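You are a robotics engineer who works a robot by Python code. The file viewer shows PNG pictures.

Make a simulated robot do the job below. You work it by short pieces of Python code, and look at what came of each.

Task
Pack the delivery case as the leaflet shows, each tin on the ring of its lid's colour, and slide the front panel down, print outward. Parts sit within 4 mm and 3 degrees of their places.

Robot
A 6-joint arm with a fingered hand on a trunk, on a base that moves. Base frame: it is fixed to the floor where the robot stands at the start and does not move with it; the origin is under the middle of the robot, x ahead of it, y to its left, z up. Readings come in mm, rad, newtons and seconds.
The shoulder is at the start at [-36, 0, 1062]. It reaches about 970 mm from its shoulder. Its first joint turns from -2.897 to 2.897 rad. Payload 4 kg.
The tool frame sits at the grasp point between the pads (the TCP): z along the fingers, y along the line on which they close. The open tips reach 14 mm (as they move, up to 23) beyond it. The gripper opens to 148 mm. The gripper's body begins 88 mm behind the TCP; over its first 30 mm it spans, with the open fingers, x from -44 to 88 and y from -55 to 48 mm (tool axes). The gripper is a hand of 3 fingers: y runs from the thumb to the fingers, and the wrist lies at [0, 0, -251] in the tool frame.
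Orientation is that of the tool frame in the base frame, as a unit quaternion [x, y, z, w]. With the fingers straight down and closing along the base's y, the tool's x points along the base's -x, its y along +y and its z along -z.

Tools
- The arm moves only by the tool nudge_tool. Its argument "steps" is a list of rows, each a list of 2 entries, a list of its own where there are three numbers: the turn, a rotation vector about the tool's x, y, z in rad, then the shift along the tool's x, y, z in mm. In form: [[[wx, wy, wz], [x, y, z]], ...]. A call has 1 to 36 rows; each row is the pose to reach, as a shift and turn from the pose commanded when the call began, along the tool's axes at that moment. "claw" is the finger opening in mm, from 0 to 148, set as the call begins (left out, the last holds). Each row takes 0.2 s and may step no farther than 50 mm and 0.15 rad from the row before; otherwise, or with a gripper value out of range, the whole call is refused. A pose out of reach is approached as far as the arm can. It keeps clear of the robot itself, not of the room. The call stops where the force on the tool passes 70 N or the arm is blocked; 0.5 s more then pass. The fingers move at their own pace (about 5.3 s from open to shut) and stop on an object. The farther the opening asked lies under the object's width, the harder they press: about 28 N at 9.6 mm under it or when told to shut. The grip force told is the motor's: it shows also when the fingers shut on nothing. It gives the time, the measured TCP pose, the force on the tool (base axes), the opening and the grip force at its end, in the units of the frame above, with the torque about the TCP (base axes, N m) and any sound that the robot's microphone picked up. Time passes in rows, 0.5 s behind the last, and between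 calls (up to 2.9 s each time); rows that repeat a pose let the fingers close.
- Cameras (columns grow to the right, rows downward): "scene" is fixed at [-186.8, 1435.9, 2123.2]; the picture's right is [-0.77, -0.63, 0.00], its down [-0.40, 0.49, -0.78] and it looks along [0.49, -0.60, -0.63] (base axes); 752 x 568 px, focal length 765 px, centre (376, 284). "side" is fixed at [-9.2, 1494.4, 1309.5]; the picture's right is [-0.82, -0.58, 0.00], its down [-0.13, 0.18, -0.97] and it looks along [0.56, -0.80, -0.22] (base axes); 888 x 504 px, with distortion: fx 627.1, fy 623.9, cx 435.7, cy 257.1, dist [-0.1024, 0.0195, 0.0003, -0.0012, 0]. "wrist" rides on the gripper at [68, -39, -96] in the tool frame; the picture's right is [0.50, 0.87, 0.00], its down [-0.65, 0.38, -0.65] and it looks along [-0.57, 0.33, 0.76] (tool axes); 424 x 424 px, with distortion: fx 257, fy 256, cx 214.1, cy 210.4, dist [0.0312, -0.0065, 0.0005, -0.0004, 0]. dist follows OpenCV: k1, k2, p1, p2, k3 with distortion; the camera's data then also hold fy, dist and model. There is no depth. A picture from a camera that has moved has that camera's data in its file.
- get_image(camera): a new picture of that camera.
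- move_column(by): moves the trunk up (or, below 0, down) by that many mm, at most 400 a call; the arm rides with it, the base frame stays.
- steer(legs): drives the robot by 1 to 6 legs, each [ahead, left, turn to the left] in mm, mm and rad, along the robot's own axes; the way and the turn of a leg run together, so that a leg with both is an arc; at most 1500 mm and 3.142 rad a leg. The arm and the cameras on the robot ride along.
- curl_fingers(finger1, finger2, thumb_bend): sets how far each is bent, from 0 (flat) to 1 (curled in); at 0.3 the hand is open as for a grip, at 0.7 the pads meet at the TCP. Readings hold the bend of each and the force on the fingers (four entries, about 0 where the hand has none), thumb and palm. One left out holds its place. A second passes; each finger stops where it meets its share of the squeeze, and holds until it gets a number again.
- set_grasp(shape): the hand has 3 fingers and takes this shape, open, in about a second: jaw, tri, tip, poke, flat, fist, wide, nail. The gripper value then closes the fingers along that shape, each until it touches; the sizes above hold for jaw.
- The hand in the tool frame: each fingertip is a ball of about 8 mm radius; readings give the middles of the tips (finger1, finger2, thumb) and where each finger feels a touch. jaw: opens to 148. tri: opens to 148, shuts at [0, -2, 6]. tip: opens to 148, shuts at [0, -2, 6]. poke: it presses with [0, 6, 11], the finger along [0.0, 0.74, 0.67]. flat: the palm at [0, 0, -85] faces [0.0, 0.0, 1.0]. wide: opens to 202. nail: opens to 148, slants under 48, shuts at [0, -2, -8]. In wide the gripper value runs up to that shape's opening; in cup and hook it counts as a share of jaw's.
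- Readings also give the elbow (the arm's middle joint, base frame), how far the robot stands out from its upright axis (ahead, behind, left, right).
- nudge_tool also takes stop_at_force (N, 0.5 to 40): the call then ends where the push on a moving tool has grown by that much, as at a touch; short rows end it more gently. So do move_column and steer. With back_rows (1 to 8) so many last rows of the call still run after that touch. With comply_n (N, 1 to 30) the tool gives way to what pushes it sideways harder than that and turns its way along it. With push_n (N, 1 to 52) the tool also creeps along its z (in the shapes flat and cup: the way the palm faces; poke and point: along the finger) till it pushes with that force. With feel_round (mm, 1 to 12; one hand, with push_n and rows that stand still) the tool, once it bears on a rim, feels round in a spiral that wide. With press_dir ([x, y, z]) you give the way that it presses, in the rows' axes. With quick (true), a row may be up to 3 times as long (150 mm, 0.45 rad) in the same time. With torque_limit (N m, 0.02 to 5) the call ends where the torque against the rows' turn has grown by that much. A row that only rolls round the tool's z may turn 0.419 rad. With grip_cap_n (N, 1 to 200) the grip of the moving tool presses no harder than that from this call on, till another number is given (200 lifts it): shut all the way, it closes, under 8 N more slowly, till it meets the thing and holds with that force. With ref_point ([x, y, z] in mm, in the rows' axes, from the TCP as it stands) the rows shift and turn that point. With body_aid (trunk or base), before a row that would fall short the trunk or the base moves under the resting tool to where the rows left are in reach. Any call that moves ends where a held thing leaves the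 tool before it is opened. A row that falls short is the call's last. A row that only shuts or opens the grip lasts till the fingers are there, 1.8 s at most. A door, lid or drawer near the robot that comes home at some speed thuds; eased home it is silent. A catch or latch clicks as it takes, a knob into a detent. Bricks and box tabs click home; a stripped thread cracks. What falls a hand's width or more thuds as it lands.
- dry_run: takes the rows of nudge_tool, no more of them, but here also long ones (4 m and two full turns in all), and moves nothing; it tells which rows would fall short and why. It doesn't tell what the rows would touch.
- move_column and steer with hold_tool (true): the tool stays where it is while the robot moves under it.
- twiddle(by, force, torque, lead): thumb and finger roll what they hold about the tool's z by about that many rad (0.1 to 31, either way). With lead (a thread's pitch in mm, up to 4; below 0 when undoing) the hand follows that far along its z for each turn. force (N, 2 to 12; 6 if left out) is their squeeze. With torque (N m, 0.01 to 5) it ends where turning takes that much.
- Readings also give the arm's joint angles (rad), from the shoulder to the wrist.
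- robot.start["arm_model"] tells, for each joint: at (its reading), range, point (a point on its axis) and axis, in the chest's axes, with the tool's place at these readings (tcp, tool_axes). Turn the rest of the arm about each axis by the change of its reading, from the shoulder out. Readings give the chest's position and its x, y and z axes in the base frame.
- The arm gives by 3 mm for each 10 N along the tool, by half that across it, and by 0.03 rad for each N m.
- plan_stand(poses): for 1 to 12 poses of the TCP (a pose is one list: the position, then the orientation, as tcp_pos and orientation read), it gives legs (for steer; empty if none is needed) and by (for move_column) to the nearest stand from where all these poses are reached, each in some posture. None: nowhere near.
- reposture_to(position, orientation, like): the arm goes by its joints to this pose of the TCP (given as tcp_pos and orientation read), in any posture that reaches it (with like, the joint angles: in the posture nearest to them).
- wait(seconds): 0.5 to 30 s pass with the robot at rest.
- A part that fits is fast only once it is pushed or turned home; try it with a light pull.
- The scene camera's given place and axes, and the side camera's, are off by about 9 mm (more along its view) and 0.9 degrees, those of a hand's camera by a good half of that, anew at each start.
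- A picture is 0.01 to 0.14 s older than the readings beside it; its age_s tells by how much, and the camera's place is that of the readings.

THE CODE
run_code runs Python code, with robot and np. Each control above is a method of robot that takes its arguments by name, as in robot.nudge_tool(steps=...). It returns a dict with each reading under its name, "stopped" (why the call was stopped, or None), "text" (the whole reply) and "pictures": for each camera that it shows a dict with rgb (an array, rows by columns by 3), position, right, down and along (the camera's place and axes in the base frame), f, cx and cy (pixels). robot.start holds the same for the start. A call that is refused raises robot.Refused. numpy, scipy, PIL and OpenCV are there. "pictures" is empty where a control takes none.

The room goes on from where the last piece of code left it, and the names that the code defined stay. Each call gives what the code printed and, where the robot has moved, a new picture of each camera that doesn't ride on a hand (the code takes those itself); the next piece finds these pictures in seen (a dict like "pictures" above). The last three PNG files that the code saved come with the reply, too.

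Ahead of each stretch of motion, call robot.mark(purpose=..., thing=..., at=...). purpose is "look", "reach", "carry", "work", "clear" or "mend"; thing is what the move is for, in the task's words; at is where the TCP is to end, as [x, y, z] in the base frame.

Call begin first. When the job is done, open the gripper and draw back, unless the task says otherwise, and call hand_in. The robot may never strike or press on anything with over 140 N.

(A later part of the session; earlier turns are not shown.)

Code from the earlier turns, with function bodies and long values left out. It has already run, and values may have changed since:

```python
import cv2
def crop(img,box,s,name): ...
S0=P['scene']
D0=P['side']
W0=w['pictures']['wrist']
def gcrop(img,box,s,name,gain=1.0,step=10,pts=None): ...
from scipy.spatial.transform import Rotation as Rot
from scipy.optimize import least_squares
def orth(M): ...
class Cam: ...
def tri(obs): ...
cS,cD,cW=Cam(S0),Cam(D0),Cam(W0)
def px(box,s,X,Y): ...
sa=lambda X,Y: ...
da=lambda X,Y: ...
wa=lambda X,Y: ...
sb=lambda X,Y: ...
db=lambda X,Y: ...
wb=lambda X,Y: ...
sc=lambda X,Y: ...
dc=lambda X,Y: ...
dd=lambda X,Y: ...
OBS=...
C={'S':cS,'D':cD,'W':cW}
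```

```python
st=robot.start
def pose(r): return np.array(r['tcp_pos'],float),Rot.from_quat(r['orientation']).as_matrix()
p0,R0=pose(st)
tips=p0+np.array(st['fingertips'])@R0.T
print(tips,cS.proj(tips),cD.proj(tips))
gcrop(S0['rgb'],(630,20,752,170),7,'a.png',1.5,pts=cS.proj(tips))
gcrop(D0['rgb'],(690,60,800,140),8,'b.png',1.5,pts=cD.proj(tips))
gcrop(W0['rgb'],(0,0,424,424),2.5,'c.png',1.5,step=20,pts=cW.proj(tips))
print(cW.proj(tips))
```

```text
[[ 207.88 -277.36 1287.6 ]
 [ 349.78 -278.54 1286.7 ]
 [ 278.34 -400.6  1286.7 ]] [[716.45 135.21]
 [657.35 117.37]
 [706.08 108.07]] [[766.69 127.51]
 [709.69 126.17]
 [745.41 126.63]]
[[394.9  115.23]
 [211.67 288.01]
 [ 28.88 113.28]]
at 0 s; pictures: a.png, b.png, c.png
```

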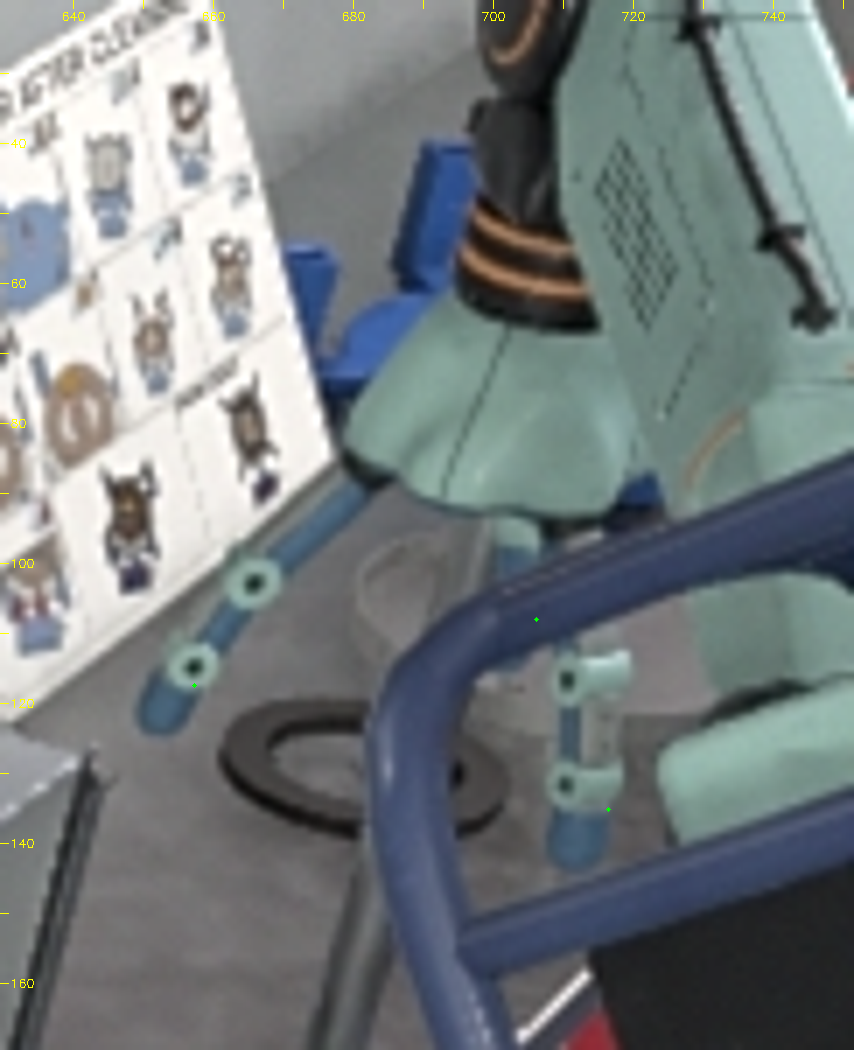

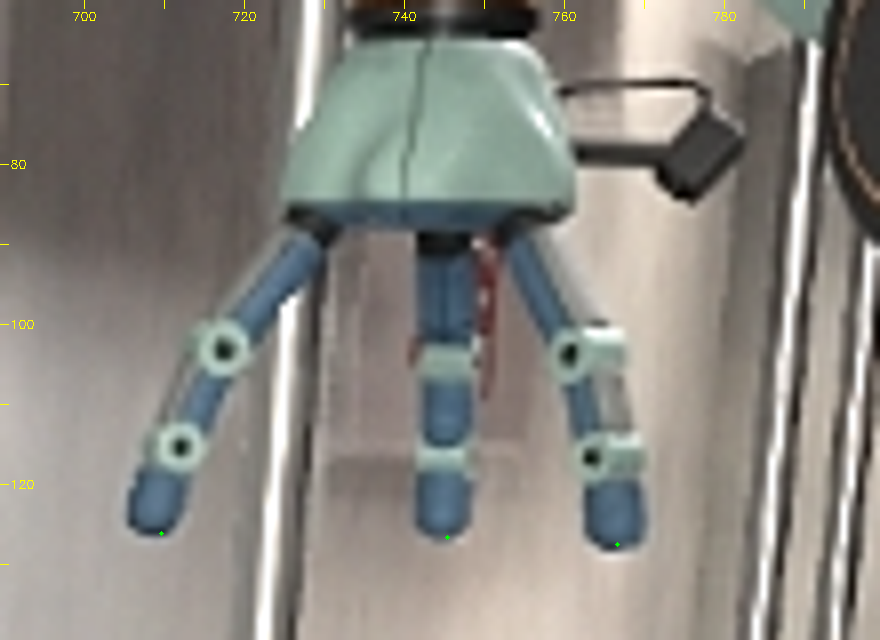

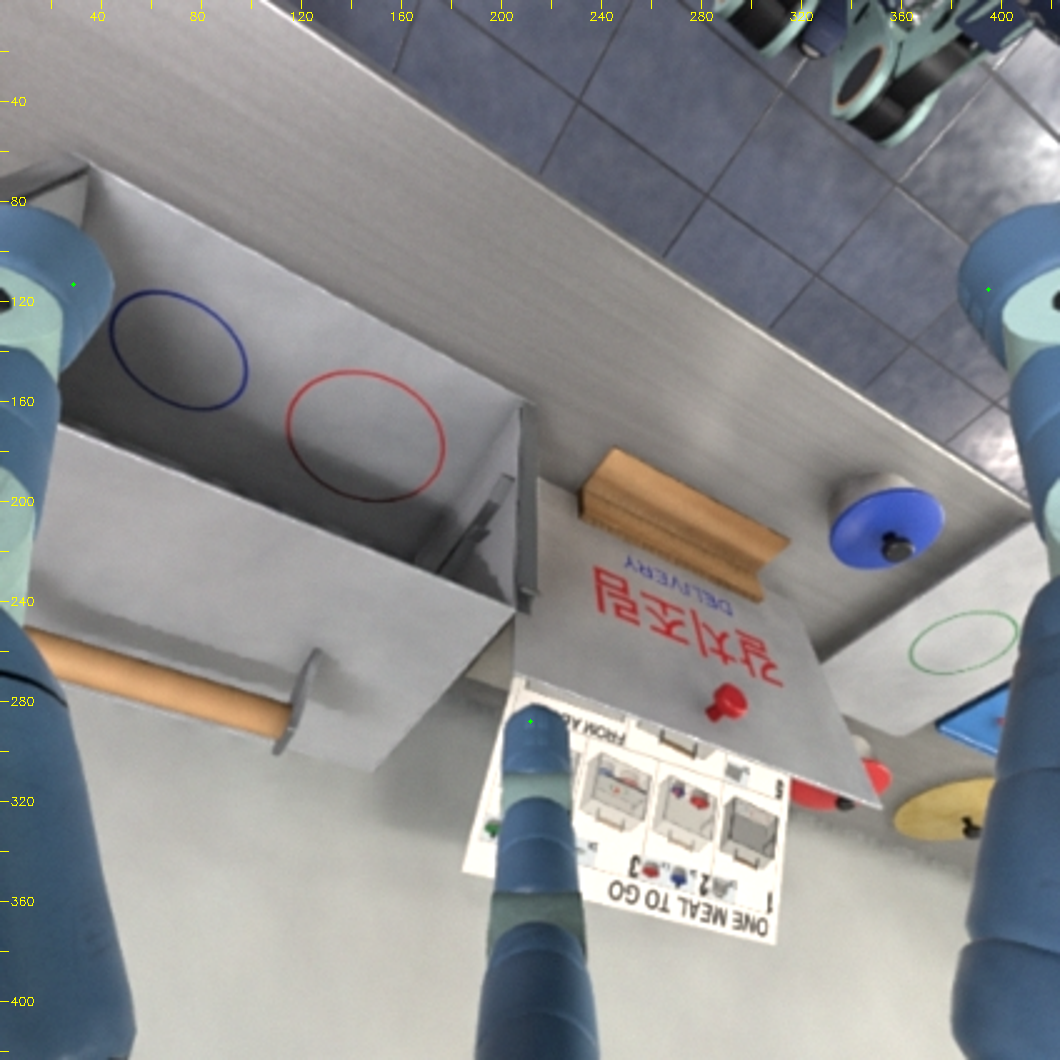

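```python
known=[('S',tips[1],px((630,20),7,160,716)),('S',tips[0],px((630,20),7,576,848)),
('D',tips[1],px((690,60),8,152,513)),('D',tips[0],px((690,60),8,616,526)),('D',tips[2],px((690,60),8,443,516))]
names=list(OBS)
X0=np.array([tri([(C[c],np.array(u)) for c,u in OBS[k].items()])[0] for k in names])
sig={'S':[5,5,9,.009,.009,.009],'D':[5,5,9,.009,.009,.009],'W':[3,3,4,.005,.005,.005]}
def res(x):
    cc={k:C[k].adj(x[6*i:6*i+6]) for i,k in enumerate('SDW')}
    X=dict(zip(names,x[18:].reshape(-1,3))); r=[x[6*i:6*i+6]/sig[k] for i,k in enumerate('SDW')]
    for k in names:
        for c,u in OBS[k].items(): r.append((cc[c].proj(X[k])-u)/0.5)
    for c,Xk,u in known: r.append((cc[c].proj(Xk)-u)/0.7)
    z=lambda k:X[k][2]
    r.append(np.array([z('case_top_FL')-z('case_top_BL'),z('case_top_FL')-z('case_top_FR'),z('panel_TL')-z('panel_TR'),z('leaf_TL')-z('leaf_TR'),z('stand_FR')-z('stand_FL')]+[z('ring_g')-z('shelf_'+a) for a in 'abcd'])/0.5)
    r.append((X['case_top_FR']-X['case_floor_FR'])[:2]/2)
    return np.concatenate(r)
s=least_squares(res,np.r_[np.zeros(18),X0.ravel()],loss='soft_l1',x_scale='jac')
print(s.cost); print(s.x[:18].reshape(3,6)*[1,1,1,57.3,57.3,57.3])
ADJ={k:s.x[6*i:6*i+6] for i,k in enumerate('SDW')}
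CC={k:C[k].adj(ADJ[k]) for k in 'SDW'}
XX=dict(zip(names,s.x[18:].reshape(-1,3)))
for k in names: print(k,XX[k],[round(np.linalg.norm(CC[c].proj(XX[k])-u),2) for c,u in OBS[k].items()])
```

```text
24.460860506087627
[[ 1.83 -4.49 -2.81 -0.01  0.29 -0.4 ]
 [ 0.12  0.06  1.88 -0.19  0.09  0.01]
 [-2.36  0.03  7.96  0.09 -0.07  0.07]]
case_top_FL [ 487.84 -215.81 1109.69] [np.float64(0.89), np.float64(0.21), np.float64(0.41)]
case_top_BL [ 716.4  -224.28 1109.96] [np.float64(0.61), np.float64(0.11), np.float64(0.35)]
case_top_FR [ 471.75 -579.5  1109.83] [np.float64(0.6), np.float64(0.11)]
case_floor_FR [ 469.51 -579.07  858.58] [np.float64(0.44), np.float64(0.26), np.float64(0.24)]
panel_TL [ 553.59  190.03 1108.62] [np.float64(0.19), np.float64(0.47), np.float64(0.75)]
panel_TR [ 543.95 -186.4  1108.55] [np.float64(0.22), np.float64(0.41), np.float64(0.12)]
panel_BL [560.26 185.88 853.43] [np.float64(0.0), np.float64(0.0)]
panel_knob [ 525.64    2.4  1078.49] [np.float64(0.15), np.float64(0.06), np.float64(0.12)]
stand_FR [ 481.64 -115.53  854.53] [np.float64(0.24), np.float64(0.16)]
stand_FL [487.72 122.36 854.57] [np.float64(0.63), np.float64(0.72), np.float64(0.06)]
blue_knob [408.92 154.25 927.35] [np.float64(0.26), np.float64(0.49), np.float64(0.58)]
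red_knob [789.52 486.5  934.17] [np.float64(0.21), np.float64(0.31), np.float64(0.24)]
green_knob [ 751.27 1030.78  913.38] [np.float64(0.07), np.float64(0.05)]
gold_knob [801.24 807.35 897.15] [np.float64(0.05), np.float64(0.23), np.float64(1.34)]
ring_g [495.72 397.1  879.76] [np.float64(0.19), np.float64(0.41), np.float64(0.39)]
leaf_TL [ 850.18  340.21 1116.24] [np.float64(0.25), np.float64(0.27), np.float64(0.27)]
leaf_TR [ 844.35  -81.   1116.32] [np.float64(0.12), np.float64(0.39), np.float64(0.53)]
leaf_BL [698.08 349.47 864.85] [np.float64(1.5), np.float64(0.93)]
shelf_a [674.29 501.52 879.66] [np.float64(0.33), np.float64(0.31), np.float64(0.83)]
shelf_b [668.9  279.   879.76] [np.float64(1.06), np.float64(0.83)]
shelf_c [315.68 292.76 879.65] [np.float64(0.2), np.float64(0.41)]
shelf_d [322.7  515.39 879.68] [np.float64(0.13), np.float64(0.23)]
at 0 s; pictures: none, as the robot has not moved
```

```python
S,D,W=CC['S'],CC['D'],CC['W']
def circ(c,r,n=60):
    t=np.linspace(0,2*np.pi,n,endpoint=False); return np.c_[c[0]+r*np.cos(t),c[1]+r*np.sin(t),np.full(n,c[2])]
def fitc(Pn):
    A=np.c_[2*Pn[:,:2],np.ones(len(Pn))]; s=np.linalg.lstsq(A,(Pn[:,:2]**2).sum(1),rcond=None)[0]; r=np.sqrt(s[2]+s[0]**2+s[1]**2)
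    return s[:2],r,np.std(np.linalg.norm(Pn[:,:2]-s[:2],axis=1))
def score(rgb,col):
    a=rgb.astype(float); i='rgb'.index(col); o=[j for j in range(3) if j!=i]
    return a[...,i]-(a[...,o[0]]+a[...,o[1]])/2
from skimage import measure
```

```text
Traceback (most recent call last):
  File "code8", line 11, in <module>
    from skimage import measure
ModuleNotFoundError: No module named 'skimage'
at 0 s; pictures: none, as the robot has not moved
```

```python
def outline(rgb,col,box,thr=None,up=6):
    x0,y0,x1,y1=box; sc_=score(rgb,col)[y0:y1,x0:x1]
    u=cv2.resize(sc_,None,fx=up,fy=up,interpolation=cv2.INTER_CUBIC)
    if thr is None: thr=(np.percentile(u,90)+np.percentile(u,10))/2
    cs,_=cv2.findContours((u>thr).astype(np.uint8),cv2.RETR_EXTERNAL,cv2.CHAIN_APPROX_NONE)
    c=max(cs,key=cv2.contourArea)
    h=cv2.convexHull(c)
    c=np.array([p for p in c[::3,0] if cv2.pointPolygonTest(h,(float(p[0]),float(p[1])),True)<up*0.5])
    return (c+0.5)/up-0.5+[x0,y0]
def ringpts(rgb,col,box,thr=12):
    x0,y0,x1,y1=box; sc_=score(rgb,col)[y0:y1,x0:x1]; sc_=sc_-np.median(sc_)
    ys,xs=np.nonzero(sc_>thr); return np.c_[xs+x0,ys+y0].astype(float),sc_[ys,xs]
L={'blue':[(S,outline(S0['rgb'],'b',(488,305,545,345))),(D,outline(D0['rgb'],'b',(598,288,654,314))),(W,outline(W0['rgb'],'b',(326,190,382,232)))],
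'red':[(S,outline(S0['rgb'],'r',(270,300,342,352))),(D,outline(D0['rgb'],'r',(362,290,438,322)))],
'green':[(S,outline(S0['rgb'],'g',(92,460,162,518))),(D,outline(D0['rgb'],'g',(144,392,234,440)))]}
for k,l in L.items():
    for z in (885,890,895,900,905,910):
        print(k,z,[ (fitc(c.onz(o,z))[0],round(fitc(c.onz(o,z))[1],1)) for c,o in l])
for z in (852,856,860):
    print(z,fitc(W.onz(ringpts(W0['rgb'],'r',(108,142,182,205))[0],z)),fitc(W.onz(ringpts(W0['rgb'],'b',(46,112,104,168))[0],z)))
print('green ring',fitc(S.onz(ringpts(S0['rgb'],'g',(398,346,458,392),8)[0],880)))
print('table edge',W.onz([(106,0),(260,100),(410,202)],850),S.onz([sa(645,1198),sa(1198,642)],850), D.onz([da(1008,565)],850))
print('wall',S.onz([sc(0,350),sc(500,10)],850))
print('tray',S.onz([(209,482),(333,381),(431,446),(312,565)],865))
print('pot rim',S.onz([sc(210,830),sc(300,705),sc(500,642),sc(650,705),sc(703,820)],950))
print('leaf', S.onz([sb(231,60),sb(455,188)],850), D.onz([db(805,68)],850))
```

```text
blue 885 [(array([414.38, 142.55]), np.float64(53.8)), (array([417.56, 116.79]), np.float64(61.1)), (array([414.74, 168.29]), np.float64(53.9))]
blue 890 [(array([411.96, 147.74]), np.float64(53.6)), (array([412.54, 133.02]), np.float64(60.4)), (array([412.74, 163.02]), np.float64(53.4))]
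blue 895 [(array([409.54, 152.94]), np.float64(53.3)), (array([407.51, 149.25]), np.float64(59.7)), (array([410.73, 157.74]), np.float64(52.8))]
blue 900 [(array([407.12, 158.13]), np.float64(53.1)), (array([402.49, 165.47]), np.float64(59.0)), (array([408.73, 152.46]), np.float64(52.3))]
blue 905 [(array([404.7 , 163.33]), np.float64(52.9)), (array([397.47, 181.7 ]), np.float64(58.2)), (array([406.73, 147.18]), np.float64(51.8))]
blue 910 [(array([402.28, 168.52]), np.float64(52.7)), (array([392.45, 197.92]), np.float64(57.5)), (array([404.72, 141.9 ]), np.float64(51.2))]
red 885 [(array([803.94, 472.62]), np.float64(74.2)), (array([822.98, 443.82]), np.float64(79.4))]
red 890 [(array([799.95, 476.49]), np.float64(73.9)), (array([813.17, 456.19]), np.float64(78.4))]
red 895 [(array([795.96, 480.36]), np.float64(73.6)), (array([803.37, 468.56]), np.float64(77.5))]
red 900 [(array([791.97, 484.22]), np.float64(73.3)), (array([793.57, 480.93]), np.float64(76.6))]
red 905 [(array([787.99, 488.09]), np.float64(73.0)), (array([783.77, 493.3 ]), np.float64(75.6))]
red 910 [(array([784.  , 491.96]), np.float64(72.7)), (array([773.97, 505.67]), np.float64(74.7))]
green 885 [(array([ 747.89, 1033.04]), np.float64(56.5)), (array([ 744.33, 1035.29]), np.float64(57.5))]
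green 890 [(array([ 744.13, 1034.65]), np.float64(56.2)), (array([ 735.45, 1040.69]), np.float64(56.9))]
green 895 [(array([ 740.37, 1036.26]), np.float64(56.0)), (array([ 726.58, 1046.08]), np.float64(56.2))]
green 900 [(array([ 736.61, 1037.88]), np.float64(55.8)), (array([ 717.7 , 1051.48]), np.float64(55.5))]
green 905 [(array([ 732.84, 1039.49]), np.float64(55.6)), (array([ 708.83, 1056.87]), np.float64(54.8))]
green 910 [(array([ 729.08, 1041.1 ]), np.float64(55.3)), (array([ 699.96, 1062.27]), np.float64(54.1))]
852 (array([ 597.95, -327.49]), np.float64(73.800296229918), np.float64(2.681498920406783)) (array([ 592.15, -498.93]), np.float64(54.039534835945815), np.float64(2.1136349707071105))
856 (array([ 595.06, -327.71]), np.float64(73.24362451204767), np.float64(2.6612725163578146)) (array([ 589.31, -497.86]), np.float64(53.63191749256306), np.float64(2.097691934294049))
860 (array([ 592.18, -327.93]), np.float64(72.68695279418182), np.float64(2.6410461123088154)) (array([ 586.47, -496.78]), np.float64(53.224300149182135), np.float64(2.081748897881001))
green ring (array([496.67, 396.39]), np.float64(57.716729397143226), np.float64(1.672159089464969))
table edge [[ 315.74 -495.66  850.  ]
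 [ 316.23 -193.5   850.  ]
 [ 332.8   303.23  850.  ]] [[ 325.76   33.78  850.  ]
 [ 308.98 -623.49  850.  ]] [[ 306.32 -775.4   850.  ]]
wall [[ 970.18 1048.53  850.  ]
 [ 966.47  718.06  850.  ]]
tray [[652.27 914.08 865.  ]
 [647.12 550.94 865.  ]
 [366.08 559.3  865.  ]
 [371.6  915.85 865.  ]]
pot rim [[ 589.48 1166.86  950.  ]
 [ 609.19 1106.32  950.  ]
 [ 567.16 1030.61  950.  ]
 [ 492.41 1009.63  950.  ]
 [ 434.03 1032.32  950.  ]]
leaf [[895.82 335.04 850.  ]
 [704.49 337.37 850.  ]] [[ 711.84 -105.96  850.  ]]
at 0 s; pictures: none, as the robot has not moved
```

```python
FL=XX['case_top_FL'];FR=XX['case_top_FR'];BL=XX['case_top_BL']
ey=(FL-FR)*[1,1,0];ey/=np.linalg.norm(ey);ex=np.cross(ey,[0,0,1.]);print(np.degrees(np.arctan2(ex[1],ex[0])))
O=(FL+FR)/2*[1,1,0]; Rc=np.c_[ex,ey,[0,0,1]]
toC=lambda X:(np.array(X)-O)@Rc
for off in (2,8,14):
    print(off,'S',toC(S.onplane([sa(945,405),sa(915,378),sa(820,342),sa(898,342),sa(865,343)],FR+ey*off,ey)))
    print(off,'D',toC(D.onplane([da(703,403),da(672,384),da(555,375),da(652,357),da(620,364),da(555,359)],FR+ey*off,ey)))
    print(off,'W',toC(W.onplane([wa(806,598),wa(822,605),wa(780,642),wa(795,650),wa(768,686),wa(783,692)],FL-ey*off,ey)))
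gcrop(D0['rgb'],(360,280,445,345),12,'a.png',1.6,step=5)
gcrop(D0['rgb'],(140,380,240,460),10,'b.png',1.6,step=5)
gcrop(D0['rgb'],(540,275,660,385),9,'c.png',1.8,step=5)
```

```text
-2.5336188650878833
2 S [[   5.66 -180.02  969.58]
 [  27.47 -180.02  979.31]
 [  90.42 -180.02  979.37]
 [  42.81 -180.02  997.7 ]
 [  62.63 -180.02  989.39]]
2 D [[   3.8  -180.02  972.54]
 [  24.92 -180.02  982.84]
 [ 103.09 -180.02  980.66]
 [  39.4  -180.02  999.23]
 [  60.12 -180.02  992.47]
 [ 103.88 -180.02  991.38]]
2 W [[ 24.25 180.02 933.92]
 [  6.21 180.02 960.95]
 [ 51.52 180.02 943.02]
 [ 32.76 180.02 969.64]
 [ 61.26 180.02 970.29]
 [ 42.66 180.02 993.06]]
8 S [[   3.37 -174.02  973.09]
 [  25.12 -174.02  982.79]
 [  87.88 -174.02  982.85]
 [  40.42 -174.02 1001.13]
 [  60.18 -174.02  992.84]]
8 D [[   2.11 -174.02  973.53]
 [  23.17 -174.02  983.79]
 [ 101.11 -174.02  981.63]
 [  37.61 -174.02 1000.14]
 [  58.27 -174.02  993.4 ]
 [ 101.9  -174.02  992.31]]
8 W [[  12.7   174.02  951.77]
 [  -4.62  174.02  977.72]
 [  38.89  174.02  960.51]
 [  20.88  174.02  986.06]
 [  48.24  174.02  986.69]
 [  30.38  174.02 1008.55]]
14 S [[   1.09 -168.02  976.6 ]
 [  22.77 -168.02  986.27]
 [  85.34 -168.02  986.33]
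 [  38.02 -168.02 1004.55]
 [  57.72 -168.02  996.29]]
14 D [[   0.43 -168.02  974.52]
 [  21.43 -168.02  984.75]
 [  99.13 -168.02  982.59]
 [  35.82 -168.02 1001.05]
 [  56.42 -168.02  994.33]
 [  99.92 -168.02  993.25]]
14 W [[   1.16  168.02  969.62]
 [ -15.45  168.02  994.5 ]
 [  26.25  168.02  978.  ]
 [   8.99  168.02 1002.49]
 [  35.21  168.02 1003.09]
 [  18.1   168.02 1024.05]]
at 0 s; pictures: a.png, b.png, c.png
```

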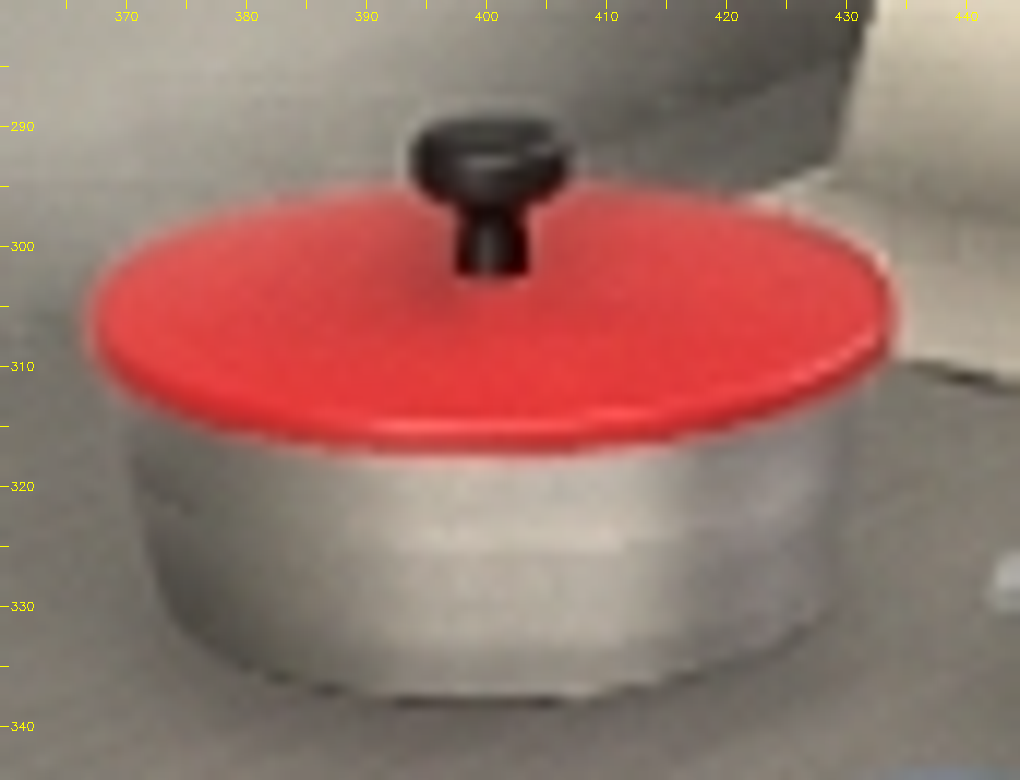

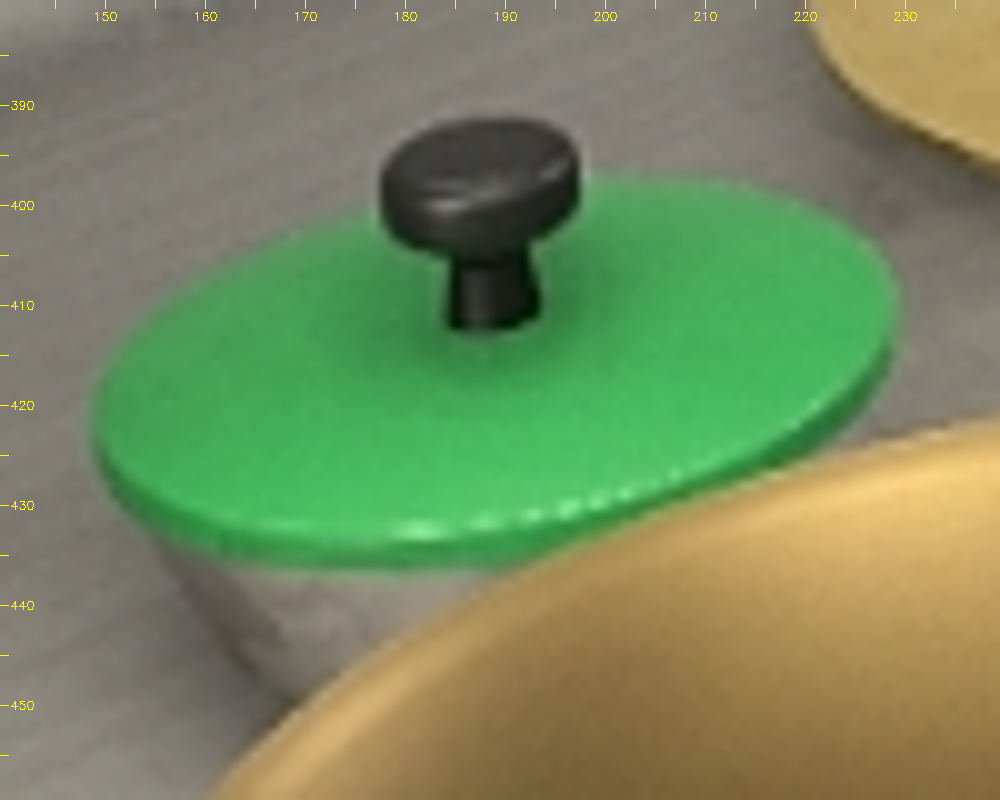

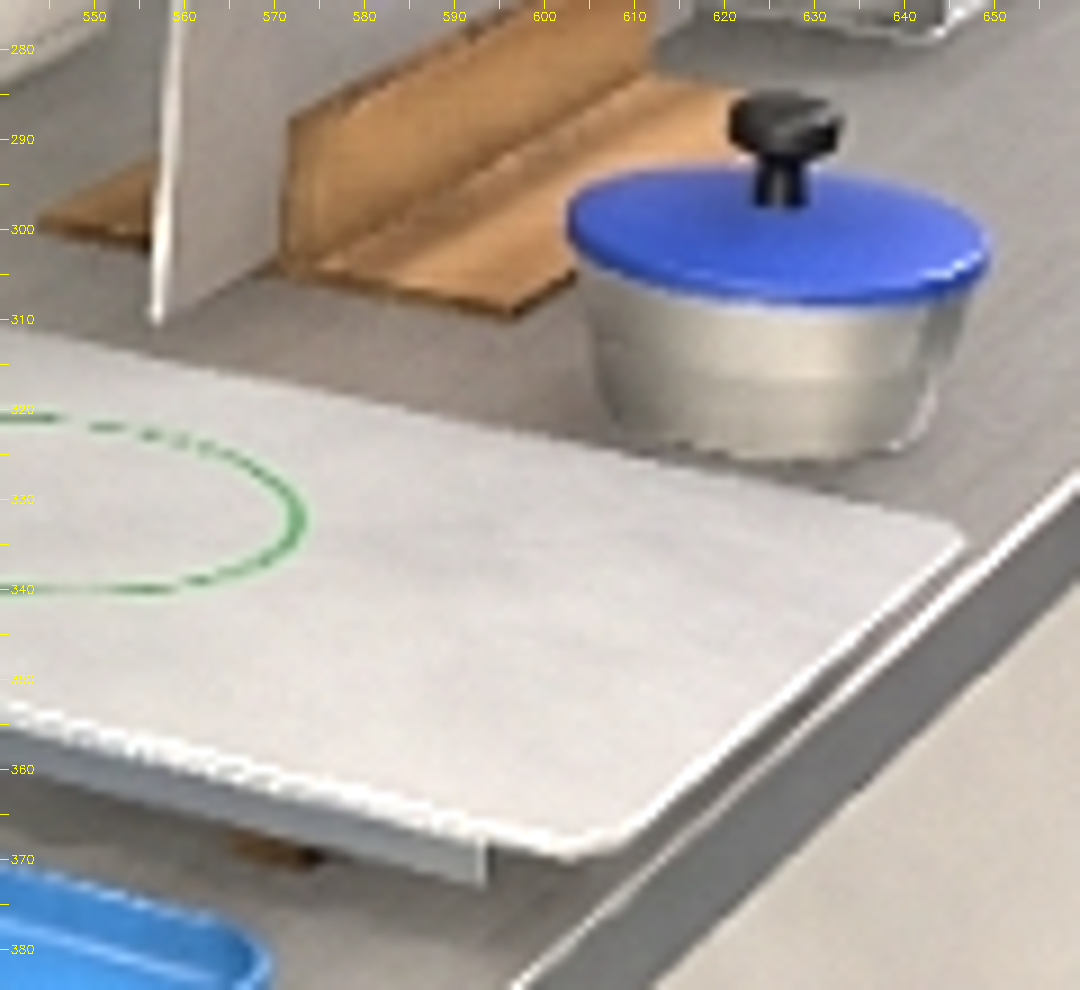

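```python
AM=st['arm_model']; q_at=np.array(AM['at']); RNG=np.array(AM['range']); ACT=[0,1,3,4,5,6]
def chest(r): return np.array(r['chest position'],float),orth(np.array(r['chest axes'],float).T)
def fk(q,ch,full=False):
    R=np.eye(3);t=np.zeros(3);pts=[]
    for i in range(7):
        a=np.array(AM['axis'][i],float);p=np.array(AM['point'][i],float); pts.append(R@p+t)
        if i==2: continue
        Ri=Rot.from_rotvec(a/np.linalg.norm(a)*(q[i]-q_at[i])).as_matrix()
        t=R@(p-Ri@p)+t;R=R@Ri
    P_=ch[0]+ch[1]@(R@np.array(AM['tcp'])+t); R_=ch[1]@R@orth(np.array(AM['tool_axes']).T)
    if full: return P_,R_,ch[0]+np.array(pts)@ch[1].T
    return P_,R_
def ik(p,R,q0,ch):
    def f(x):
        q=np.zeros(7);q[ACT]=x;P_,R_=fk(q,ch)
        return np.r_[P_-p,300*Rot.from_matrix(R_@R.T).as_rotvec(),0.05*(x-np.array(q0)[ACT])]
    x0=np.clip(np.array(q0)[ACT],RNG[ACT,0]+1e-3,RNG[ACT,1]-1e-3)
    s=least_squares(f,x0,bounds=(RNG[ACT,0],RNG[ACT,1]));q=np.zeros(7);q[ACT]=s.x
    return q,np.linalg.norm(s.fun[:6])
def ori(psi,th,roll=0):
    p,t=np.radians([psi,th]); z=np.array([np.cos(t)*np.cos(p),np.cos(t)*np.sin(p),-np.sin(t)]); y=np.array([-np.sin(t)*np.cos(p),-np.sin(t)*np.sin(p),-np.cos(t)])
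    return np.c_[np.cross(y,z),y,z]@Rot.from_rotvec([0,0,np.radians(roll)]).as_matrix()
from scipy.spatial.transform import Slerp
from scipy.ndimage import gaussian_filter1d
G={'cmd':pose(st),'r':st}
def path(wps,v=36,wv=0.11,blend=0.8,start=None,ramp=3):
    """poses every 0.2 s through waypoints, corners rounded, eased at both ends"""
    wps=[start or G['cmd']]+[(np.array(p,float),R) for p,R in wps]
    T=[0]
    for (a,A),(b,B) in zip(wps,wps[1:]): T.append(T[-1]+max(np.linalg.norm(b-a)/v,Rot.from_matrix(A.T@B).magnitude()/wv,1e-3))
    T=np.array(T); tt=np.linspace(0,T[-1],800)
    Pp=np.array([np.interp(tt,T,[w_[0][i] for w_ in wps]) for i in range(3)]).T
    Q=Slerp(T,Rot.from_matrix([w_[1] for w_ in wps]))(np.clip(tt,0,T[-1])).as_quat()
    for i in range(1,len(Q)):
        if Q[i]@Q[i-1]<0: Q[i]*=-1
    Z=np.c_[Pp,Q]
    if blend>0 and len(wps)>2:
        Zp=np.r_[2*Z[0]-Z[:0:-1],Z,2*Z[-1]-Z[-2::-1]]
        Z=gaussian_filter1d(Zp,min(blend/T[-1]*800,150),axis=0)[799:1599]
    rp=min(ramp,max(T[-1],1)); n=max(int(np.ceil(T[-1]+rp)),1)
    u=np.linspace(0,n,2000); vel=np.minimum(1,np.minimum(u,n-u)/rp); s_=np.cumsum(vel); s_/=s_[-1]
    ts=np.interp(np.arange(1,n+1),u,s_)*T[-1]
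    Zs=np.array([np.interp(ts,tt,Z[:,i]) for i in range(7)]).T
    return [(z[:3],Rot.from_quat(z[3:]).as_matrix()) for z in Zs]
def rows(ps,start=None):
    p,R=start or G['cmd']
    return [[Rot.from_matrix(R.T@B).as_rotvec().tolist(),(R.T@(b-p)).tolist()] for b,B in ps]
def check(ps,q=None,ch=None,every=3):
    q=np.array(G['r']['joint angles']) if q is None else q; ch=ch or chest(G['r'])
    for i,(p,R) in enumerate(ps):
        q1,e=ik(p,R,q,ch); pts=fk(q1,ch,True)[2]
        if i%every==0 or i==len(ps)-1 or e>1: print(i,p.round(),q1,'e%.1f dq%.2f'%(e,np.abs(q1-q).max()),'elb',pts[3].round(),'wr',pts[5].round())
        q=q1
    return q
def show(r):
    p,R=pose(r); c=G['cmd']
    print('t',r['t'],'stop',r['stopped'],'| tcp',p,'err',p-c[0],np.degrees(Rot.from_matrix(R@c[1].T).as_rotvec()))
    print('  F',r['wrist_force'],'T',r['wrist_torque'],'gap',r['finger_gap'],'grip',r['finger_force'],'ff',r.get('finger forces'),'bend',r.get('bend'))
    print('  tips',r.get('fingertips'),'q',r.get('joint angles'),'base',r.get('robot x, y, heading'))
    ex_={k:v for k,v in r.items() if k not in st}
    if ex_: print('  ',ex_)
def run(ps,**kw):
    for i in range(0,len(ps),36):
        part=ps[i:i+36]; r=robot.nudge_tool(steps=rows(part),**kw); G['r']=r
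        if r['stopped']:
            G['cmd']=pose(r); print(r['text']); break
        G['cmd']=part[-1]
    show(r); return r
WI=[dict(pose=pose(st),d=W0,r=st)]
def wpic(name='w.png',s=2.5,gain=1.4):
    d=robot.get_image(camera='wrist')['pictures']['wrist']; WI.append(dict(pose=pose(G['r']),d=d,r=G['r']))
    gcrop(d['rgb'],(0,0,424,424),s,name,gain,step=20); print('wrist pic',len(WI)-1); return d
ch=chest(st); print(fk(np.array(st['joint angles']),ch))
Kb=np.array([409,154,924.]); Rb=ori(55,40)
pre=Kb-Rb[:,2]*85+[0,0,15]
ps=path([(pre,Rb)]); q=check(ps)
print(robot.dry_run(steps=rows(ps))['text'])
Rp=ori(-2.5,40)
ps2=path([(Kb,Rb),(Kb+[0,0,30],Rb),([390,-200,960],ori(20,40)),([390,-490,950],Rp),([588,-497,935],Rp)],start=(pre,Rb)); check(ps2,q)
# finger joints
n=R0@np.array([0.5,0.866,0]); J=(D.onplane([px((690,60),8,*u) for u in [(320,225),(224,348),(181,446),(152,513)]],p0+n*8,n)-p0)@R0
print(np.c_[J[:,:2]@[-.866,.5],J[:,2]])
```

```text
(array([ 277.95, -318.96, 1292.58]), array([[-1.,  0.,  0.],
       [ 0.,  1.,  0.],
       [-0.,  0., -1.]]))
0 [ 279. -316. 1291.] [ 0.95  0.11  0.    1.1   0.15  1.82 -2.49] e0.0 dq0.02 elb [  72.  -63. 1417.] wr [ 277. -315. 1542.]
3 [ 288. -275. 1262.] [ 0.9  -0.06  0.    1.4   0.21  1.6  -2.68] e0.0 dq0.12 elb [  39.  -13. 1431.] wr [ 259. -269. 1511.]
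6 [ 300. -222. 1225.] [ 0.84 -0.22  0.    1.69  0.32  1.37 -2.96] e0.0 dq0.10 elb [  -1.   33. 1435.] wr [ 236. -220. 1467.]
7 [ 304. -205. 1212.] [ 0.78 -0.26  0.    1.77  0.33  1.3  -3.  ] e9.0 dq0.08 elb [ -14.   43. 1435.] wr [ 236. -199. 1453.]
8 [ 308. -188. 1200.] [ 0.7  -0.31  0.    1.84  0.31  1.23 -3.  ] e24.0 dq0.09 elb [ -30.   49. 1435.] wr [ 239. -172. 1440.]
9 [ 311. -170. 1187.] [ 0.61 -0.35  0.    1.91  0.29  1.14 -3.  ] e37.5 dq0.09 elb [ -47.   52. 1434.] wr [ 239. -145. 1426.]
10 [ 315. -153. 1175.] [ 0.52 -0.39  0.    1.98  0.26  1.06 -3.  ] e49.7 dq0.09 elb [ -65.   52. 1433.] wr [ 237. -118. 1411.]
11 [ 319. -135. 1162.] [ 0.42 -0.43  0.    2.06  0.23  0.97 -3.  ] e60.5 dq0.09 elb [ -83.   49. 1432.] wr [ 232.  -93. 1395.]
12 [ 323. -118. 1150.] [ 0.33 -0.46  0.    2.13  0.2   0.88 -3.  ] e70.0 dq0.09 elb [ -99.   42. 1430.] wr [ 226.  -70. 1378.]
13 [ 327. -100. 1137.] [ 0.24 -0.49  0.    2.2   0.16  0.78 -3.  ] e78.4 dq0.09 elb [-113.   33. 1429.] wr [ 218.  -48. 1361.]
14 [ 331.  -83. 1125.] [ 0.15 -0.52  0.    2.27  0.12  0.69 -3.  ] e85.9 dq0.09 elb [-124.   22. 1427.] wr [ 210.  -29. 1343.]
15 [ 335.  -65. 1112.] [ 0.06 -0.53  0.    2.33  0.08  0.59 -3.  ] e92.4 dq0.10 elb [-131.    9. 1426.] wr [ 201.  -12. 1325.]
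16 [ 339.  -48. 1100.] [-0.02 -0.54  0.    2.4   0.03  0.5  -3.  ] e98.2 dq0.10 elb [-134.   -3. 1425.] wr [ 193.    2. 1306.]
17 [ 343.  -30. 1087.] [-0.09 -0.53  0.    2.45 -0.03  0.39 -3.  ] e103.3 dq0.10 elb [-131.  -14. 1426.] wr [ 186.   15. 1286.]
18 [ 346.  -13. 1075.] [-0.15 -0.52  0.    2.51 -0.09  0.28 -3.  ] e107.7 dq0.11 elb [-124.  -23. 1427.] wr [ 180.   25. 1265.]
19 [ 350.    5. 1062.] [-0.19 -0.48  0.    2.56 -0.16  0.16 -3.  ] e111.2 dq0.12 elb [-111.  -27. 1430.] wr [ 175.   34. 1242.]
20 [ 354.   22. 1050.] [-0.23 -0.42  0.    2.57 -0.24  0.08 -3.  ] e114.0 dq0.08 elb [ -87.  -27. 1434.] wr [ 184.   43. 1228.]
21 [ 358.   40. 1037.] [ 0.35 -0.23  0.    2.46 -1.86 -0.79 -1.86] e0.0 dq1.62 elb [ -17.   16. 1437.] wr [ 226.  -85. 1211.]
24 [ 369.   89. 1002.] [ 0.23 -0.08  0.    2.46 -1.69 -0.81 -2.3 ] e0.0 dq0.12 elb [  38.   -3. 1431.] wr [ 254.  -62. 1165.]
26 [372. 101. 994.] [ 0.2  -0.04  0.    2.45 -1.66 -0.81 -2.39] e0.0 dq0.02 elb [  52.   -5. 1428.] wr [ 261.  -57. 1155.]
would fall short: row 8, 9, 10, 11, 12, 13, 14, 15, 16, 17, 18, 19, 20, 21, 22, 23, 24, 25, 26, 27 (row 8: the arm would meet the robot's body; short by 15.0 mm and 0.07 rad; another posture of the arm reaches the last pose; with body_aid the robot looks for a place from which the rows are in reach)
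fingertips at the last pose, as now bent (base frame): [[416.0, 43.0, 958.0], [300.0, 124.0, 958.0], [403.0, 148.0, 1052.0]]
0 [374. 104. 989.] [ 0.19 -0.02  0.    2.45 -1.64 -0.8  -2.41] e0.0 dq0.02 elb [  58.   -6. 1426.] wr [ 264.  -53. 1150.]
3 [403. 144. 942.] [ 0.04  0.15  0.    2.4  -1.38 -0.72 -2.6 ] e0.0 dq0.08 elb [ 120.   -4. 1405.] wr [ 293.  -13. 1103.]
6 [405.  82. 955.] [ 0.2   0.1   0.    2.43 -1.44 -0.75 -2.55] e0.0 dq0.09 elb [ 100.  -15. 1413.] wr [ 276.  -61. 1116.]
9 [399. -26. 957.] [ 0.49  0.1   0.    2.44 -1.51 -0.84 -2.54] e0.0 dq0.09 elb [  95.  -36. 1413.] wr [ 246. -142. 1118.]
12 [ 394. -133.  959.] [ 0.73  0.16  0.    2.37 -1.58 -0.9  -2.5 ] e0.0 dq0.08 elb [  99.  -66. 1407.] wr [ 222. -219. 1120.]
15 [ 390. -241.  959.] [ 0.91  0.26  0.    2.23 -1.62 -0.92 -2.43] e0.0 dq0.06 elb [ 106. -107. 1394.] wr [ 206. -296. 1120.]
18 [ 390. -348.  955.] [ 1.04  0.4   0.    2.02 -1.66 -0.93 -2.31] e0.0 dq0.07 elb [ 112. -156. 1371.] wr [ 200. -377. 1116.]
21 [ 392. -454.  951.] [ 1.11  0.55  0.    1.77 -1.71 -0.9  -2.16] e0.0 dq0.09 elb [ 115. -205. 1339.] wr [ 200. -455. 1112.]
24 [ 463. -493.  944.] [ 1.02  0.68  0.    1.52 -1.74 -0.82 -1.96] e0.0 dq0.09 elb [ 146. -226. 1302.] wr [ 271. -484. 1106.]
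27 [ 564. -496.  937.] [ 0.89  0.83  0.    1.2  -1.86 -0.75 -1.69] e0.0 dq0.11 elb [ 190. -234. 1251.] wr [ 372. -488. 1098.]
29 [ 588. -497.  935.] [ 0.86  0.87  0.    1.11 -1.91 -0.74 -1.61] e0.0 dq0.03 elb [ 201. -237. 1235.] wr [ 396. -489. 1096.]
[[ 38.07 -88.61]
 [ 66.55 -48.3 ]
 [ 78.26 -16.23]
 [ 86.14   5.79]]
at 0 s; pictures: scene, side
```

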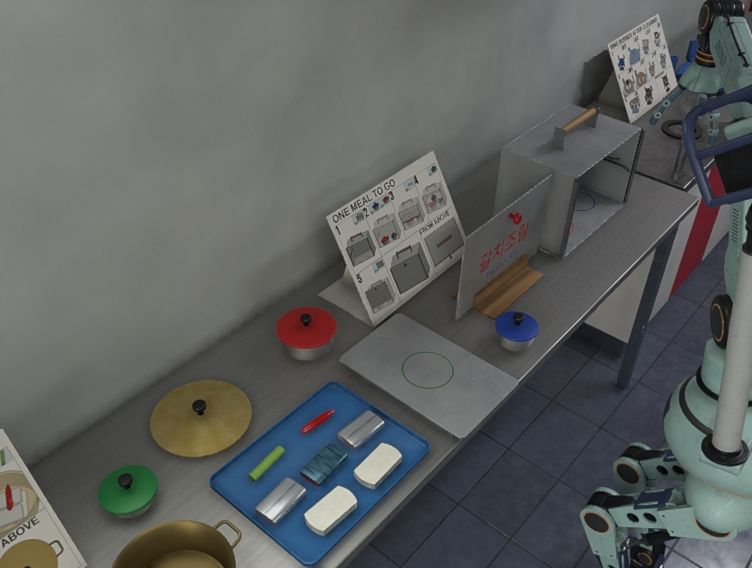

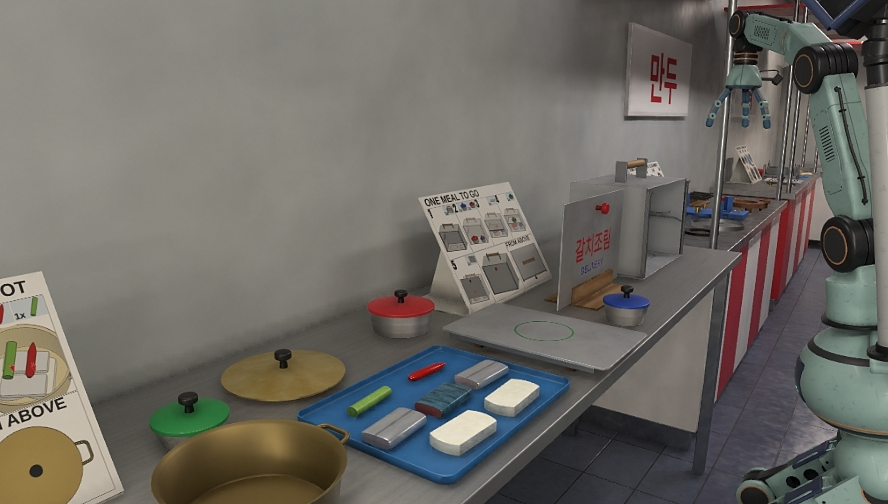

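```python
def jpath(qs,ch=None,n=12):
    ch=ch or chest(G['r']); qs=[np.array(G['r']['joint angles'])]+list(qs); out=[]
    for a,b in zip(qs,qs[1:]):
        for u in np.linspace(0,1,n+1)[1:]: out.append(fk(a+(b-a)*u,ch))
    return out
Rb=ori(50,40); pre=Kb-Rb[:,2]*75+[0,0,12]
qp,e=ik(pre,Rb,[0.2,0,0,2.4,1.5,0.8,0.75],ch); print(qp,e)
wp=jpath([qp]); wp[-1]=(pre,Rb)
ps=path(wp,wv=0.135,blend=0.3); print(len(ps)); check(ps)
print(robot.dry_run(steps=rows(ps[:36]))['text'])
print('battens',D.onz([db(497,345),db(520,351),db(540,348),db(865,440),db(888,445),db(908,441)],850))
print('lip',D.onplane([db(397,290),db(397,306),db(975,436),db(975,452)],XX['shelf_d'],[0.039,1,0]))
```

```text
[ 0.14 -0.05  0.    2.51  1.65  0.73  0.69] 5.88474811325088e-06
33
0 [ 282. -316. 1290.] [ 0.95  0.12  0.    1.09  0.16  1.84 -2.45] e0.0 dq0.03 elb [  75.  -67. 1415.] wr [ 281. -318. 1541.]
3 [ 335. -270. 1248.] [ 0.86  0.1   0.    1.24  0.32  1.72 -2.12] e0.0 dq0.14 elb [  77.  -58. 1416.] wr [ 307. -307. 1494.]
6 [ 386. -206. 1206.] [ 0.76  0.08  0.    1.42  0.5   1.58 -1.72] e0.0 dq0.12 elb [  77.  -47. 1418.] wr [ 332. -283. 1438.]
9 [ 419. -143. 1175.] [ 0.67  0.06  0.    1.57  0.67  1.46 -1.37] e0.0 dq0.11 elb [  76.  -39. 1419.] wr [ 347. -254. 1387.]
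12 [ 439.  -87. 1149.] [ 0.59  0.04  0.    1.72  0.82  1.34 -1.05] e0.0 dq0.11 elb [  74.  -31. 1421.] wr [ 353. -223. 1342.]
15 [ 450.  -38. 1127.] [ 0.51  0.03  0.    1.86  0.96  1.23 -0.74] e0.0 dq0.10 elb [  71.  -24. 1422.] wr [ 351. -190. 1300.]
18 [ 451.    4. 1104.] [ 0.43  0.01  0.    1.99  1.1   1.13 -0.45] e0.0 dq0.10 elb [  67.  -19. 1423.] wr [ 343. -157. 1263.]
21 [ 445.   39. 1079.] [ 0.36 -0.    0.    2.12  1.24  1.03 -0.17] e0.0 dq0.09 elb [  63.  -14. 1425.] wr [ 328. -125. 1229.]
24 [ 431.   68. 1052.] [ 0.29 -0.02  0.    2.24  1.37  0.93  0.11] e0.0 dq0.09 elb [  59.  -10. 1426.] wr [ 308.  -94. 1199.]
27 [ 409.   91. 1022.] [ 0.22 -0.03  0.    2.37  1.5   0.84  0.38] e0.0 dq0.09 elb [  54.   -6. 1427.] wr [ 283.  -66. 1172.]
30 [379. 107. 991.] [ 0.15 -0.05  0.    2.48  1.62  0.75  0.63] e0.0 dq0.07 elb [  50.   -4. 1428.] wr [ 255.  -42. 1150.]
32 [372. 110. 984.] [ 0.14 -0.05  0.    2.51  1.65  0.73  0.69] e0.0 dq0.01 elb [  49.   -3. 1428.] wr [ 249.  -37. 1145.]
would fall short: row 27 (row 27: joint 6 at its end (1 is at the shoulder); short by 2.0 mm and 1.274 rad; another posture of the arm reaches the last pose; with body_aid the robot looks for a place from which the rows are in reach)
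fingertips at the last pose, as now bent (base frame): [[411.0, 49.0, 949.0], [302.0, 140.0, 949.0], [407.0, 155.0, 1043.0]]
battens [[607.16 482.13 850.  ]
 [593.4  482.63 850.  ]
 [587.3  473.42 850.  ]
 [405.34 489.05 850.  ]
 [394.27 488.5  850.  ]
 [388.47 479.11 850.  ]]
lip [[654.08 502.47 875.69]
 [654.02 502.47 867.12]
 [344.07 514.56 875.72]
 [343.55 514.58 868.33]]
at 0 s; pictures: scene, side
```

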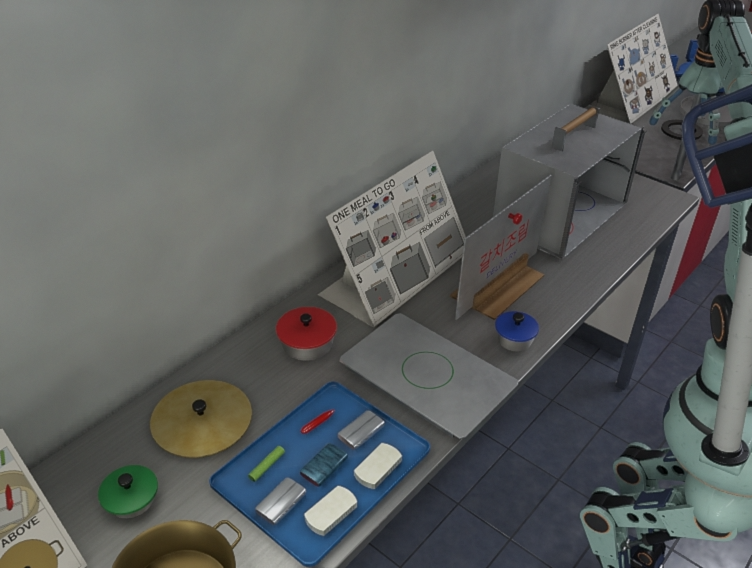

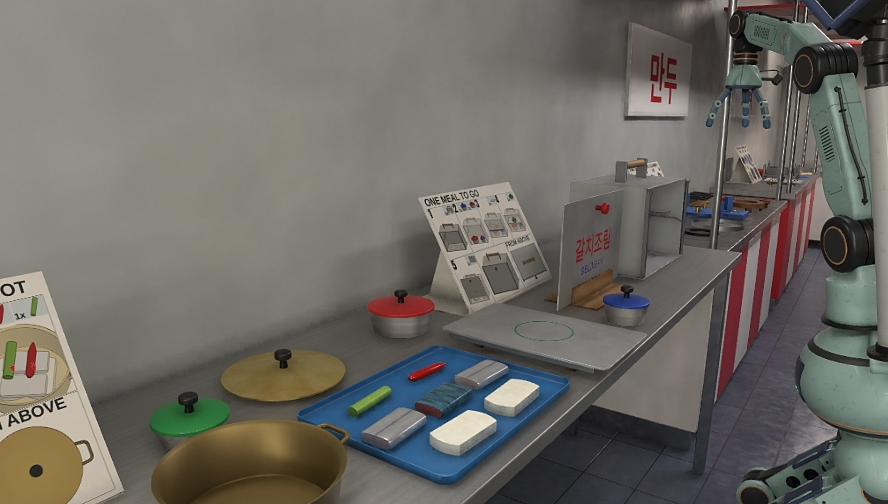

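```python
def rows(ps,start=None):
    p,R=start or G['cmd']; out=[]; last=np.zeros(3)
    for b,B in ps:
        v=Rot.from_matrix(R.T@B).as_rotvec(); n=np.linalg.norm(v)
        if n>1:
            v2=v*(1-2*np.pi/n)
            if np.linalg.norm(v2-last)<np.linalg.norm(v-last): v=v2
        last=v; out.append([v.tolist(),(R.T@(b-p)).tolist()])
    return out
wp=jpath([qp]); wp=[(p+[-45*np.sin(np.pi*(i+1)/12),0,0],R) for i,(p,R) in enumerate(wp)]; wp[-1]=(pre,Rb)
ps=path(wp,wv=0.123,blend=0.3); rr=np.array(rows(ps)); print(len(ps),np.linalg.norm(np.diff(rr,axis=0),axis=2).max(0))
dr=robot.dry_run(steps=rr.tolist()); print(dr['text'])
if 'fall short: row' not in dr['text']:
    robot.mark(purpose='reach',thing='blue tin',at=Kb.tolist())
    r=run(ps,claw=46); wpic()
```

```text
36 [ 0.14 28.32]
every row is in reach
fingertips at the last pose, as now bent (base frame): [[411.0, 49.0, 949.0], [302.0, 140.0, 949.0], [407.0, 155.0, 1043.0]]
t 7.5 stop None | tcp [371.1 110.7 984. ] err [-0.97  0.71 -0.21] [0.13 0.01 0.01]
  F [-0.2, 0.4, -1.1] T [0.0, -0.02, 0.03] gap 45.6 grip 0.2 ff [0.0, 0.0, 0.0, 0.0, 0.1, 0.1] bend [0.58, 0.58, 0.57]
  tips [[27.5, 14.8, 5.8], [-26.6, 14.9, 5.6], [0.0, -31.2, 6.1]] q [0.136, -0.047, 0.0, 2.512, 1.656, 0.73, 0.681] base [-3.3, -1.6, -0.004]
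   {"joints allow a turn about the tool's z of": [2.269, -3.665]}
wrist pic 1
at 8 s; pictures: scene, side, w.png
```

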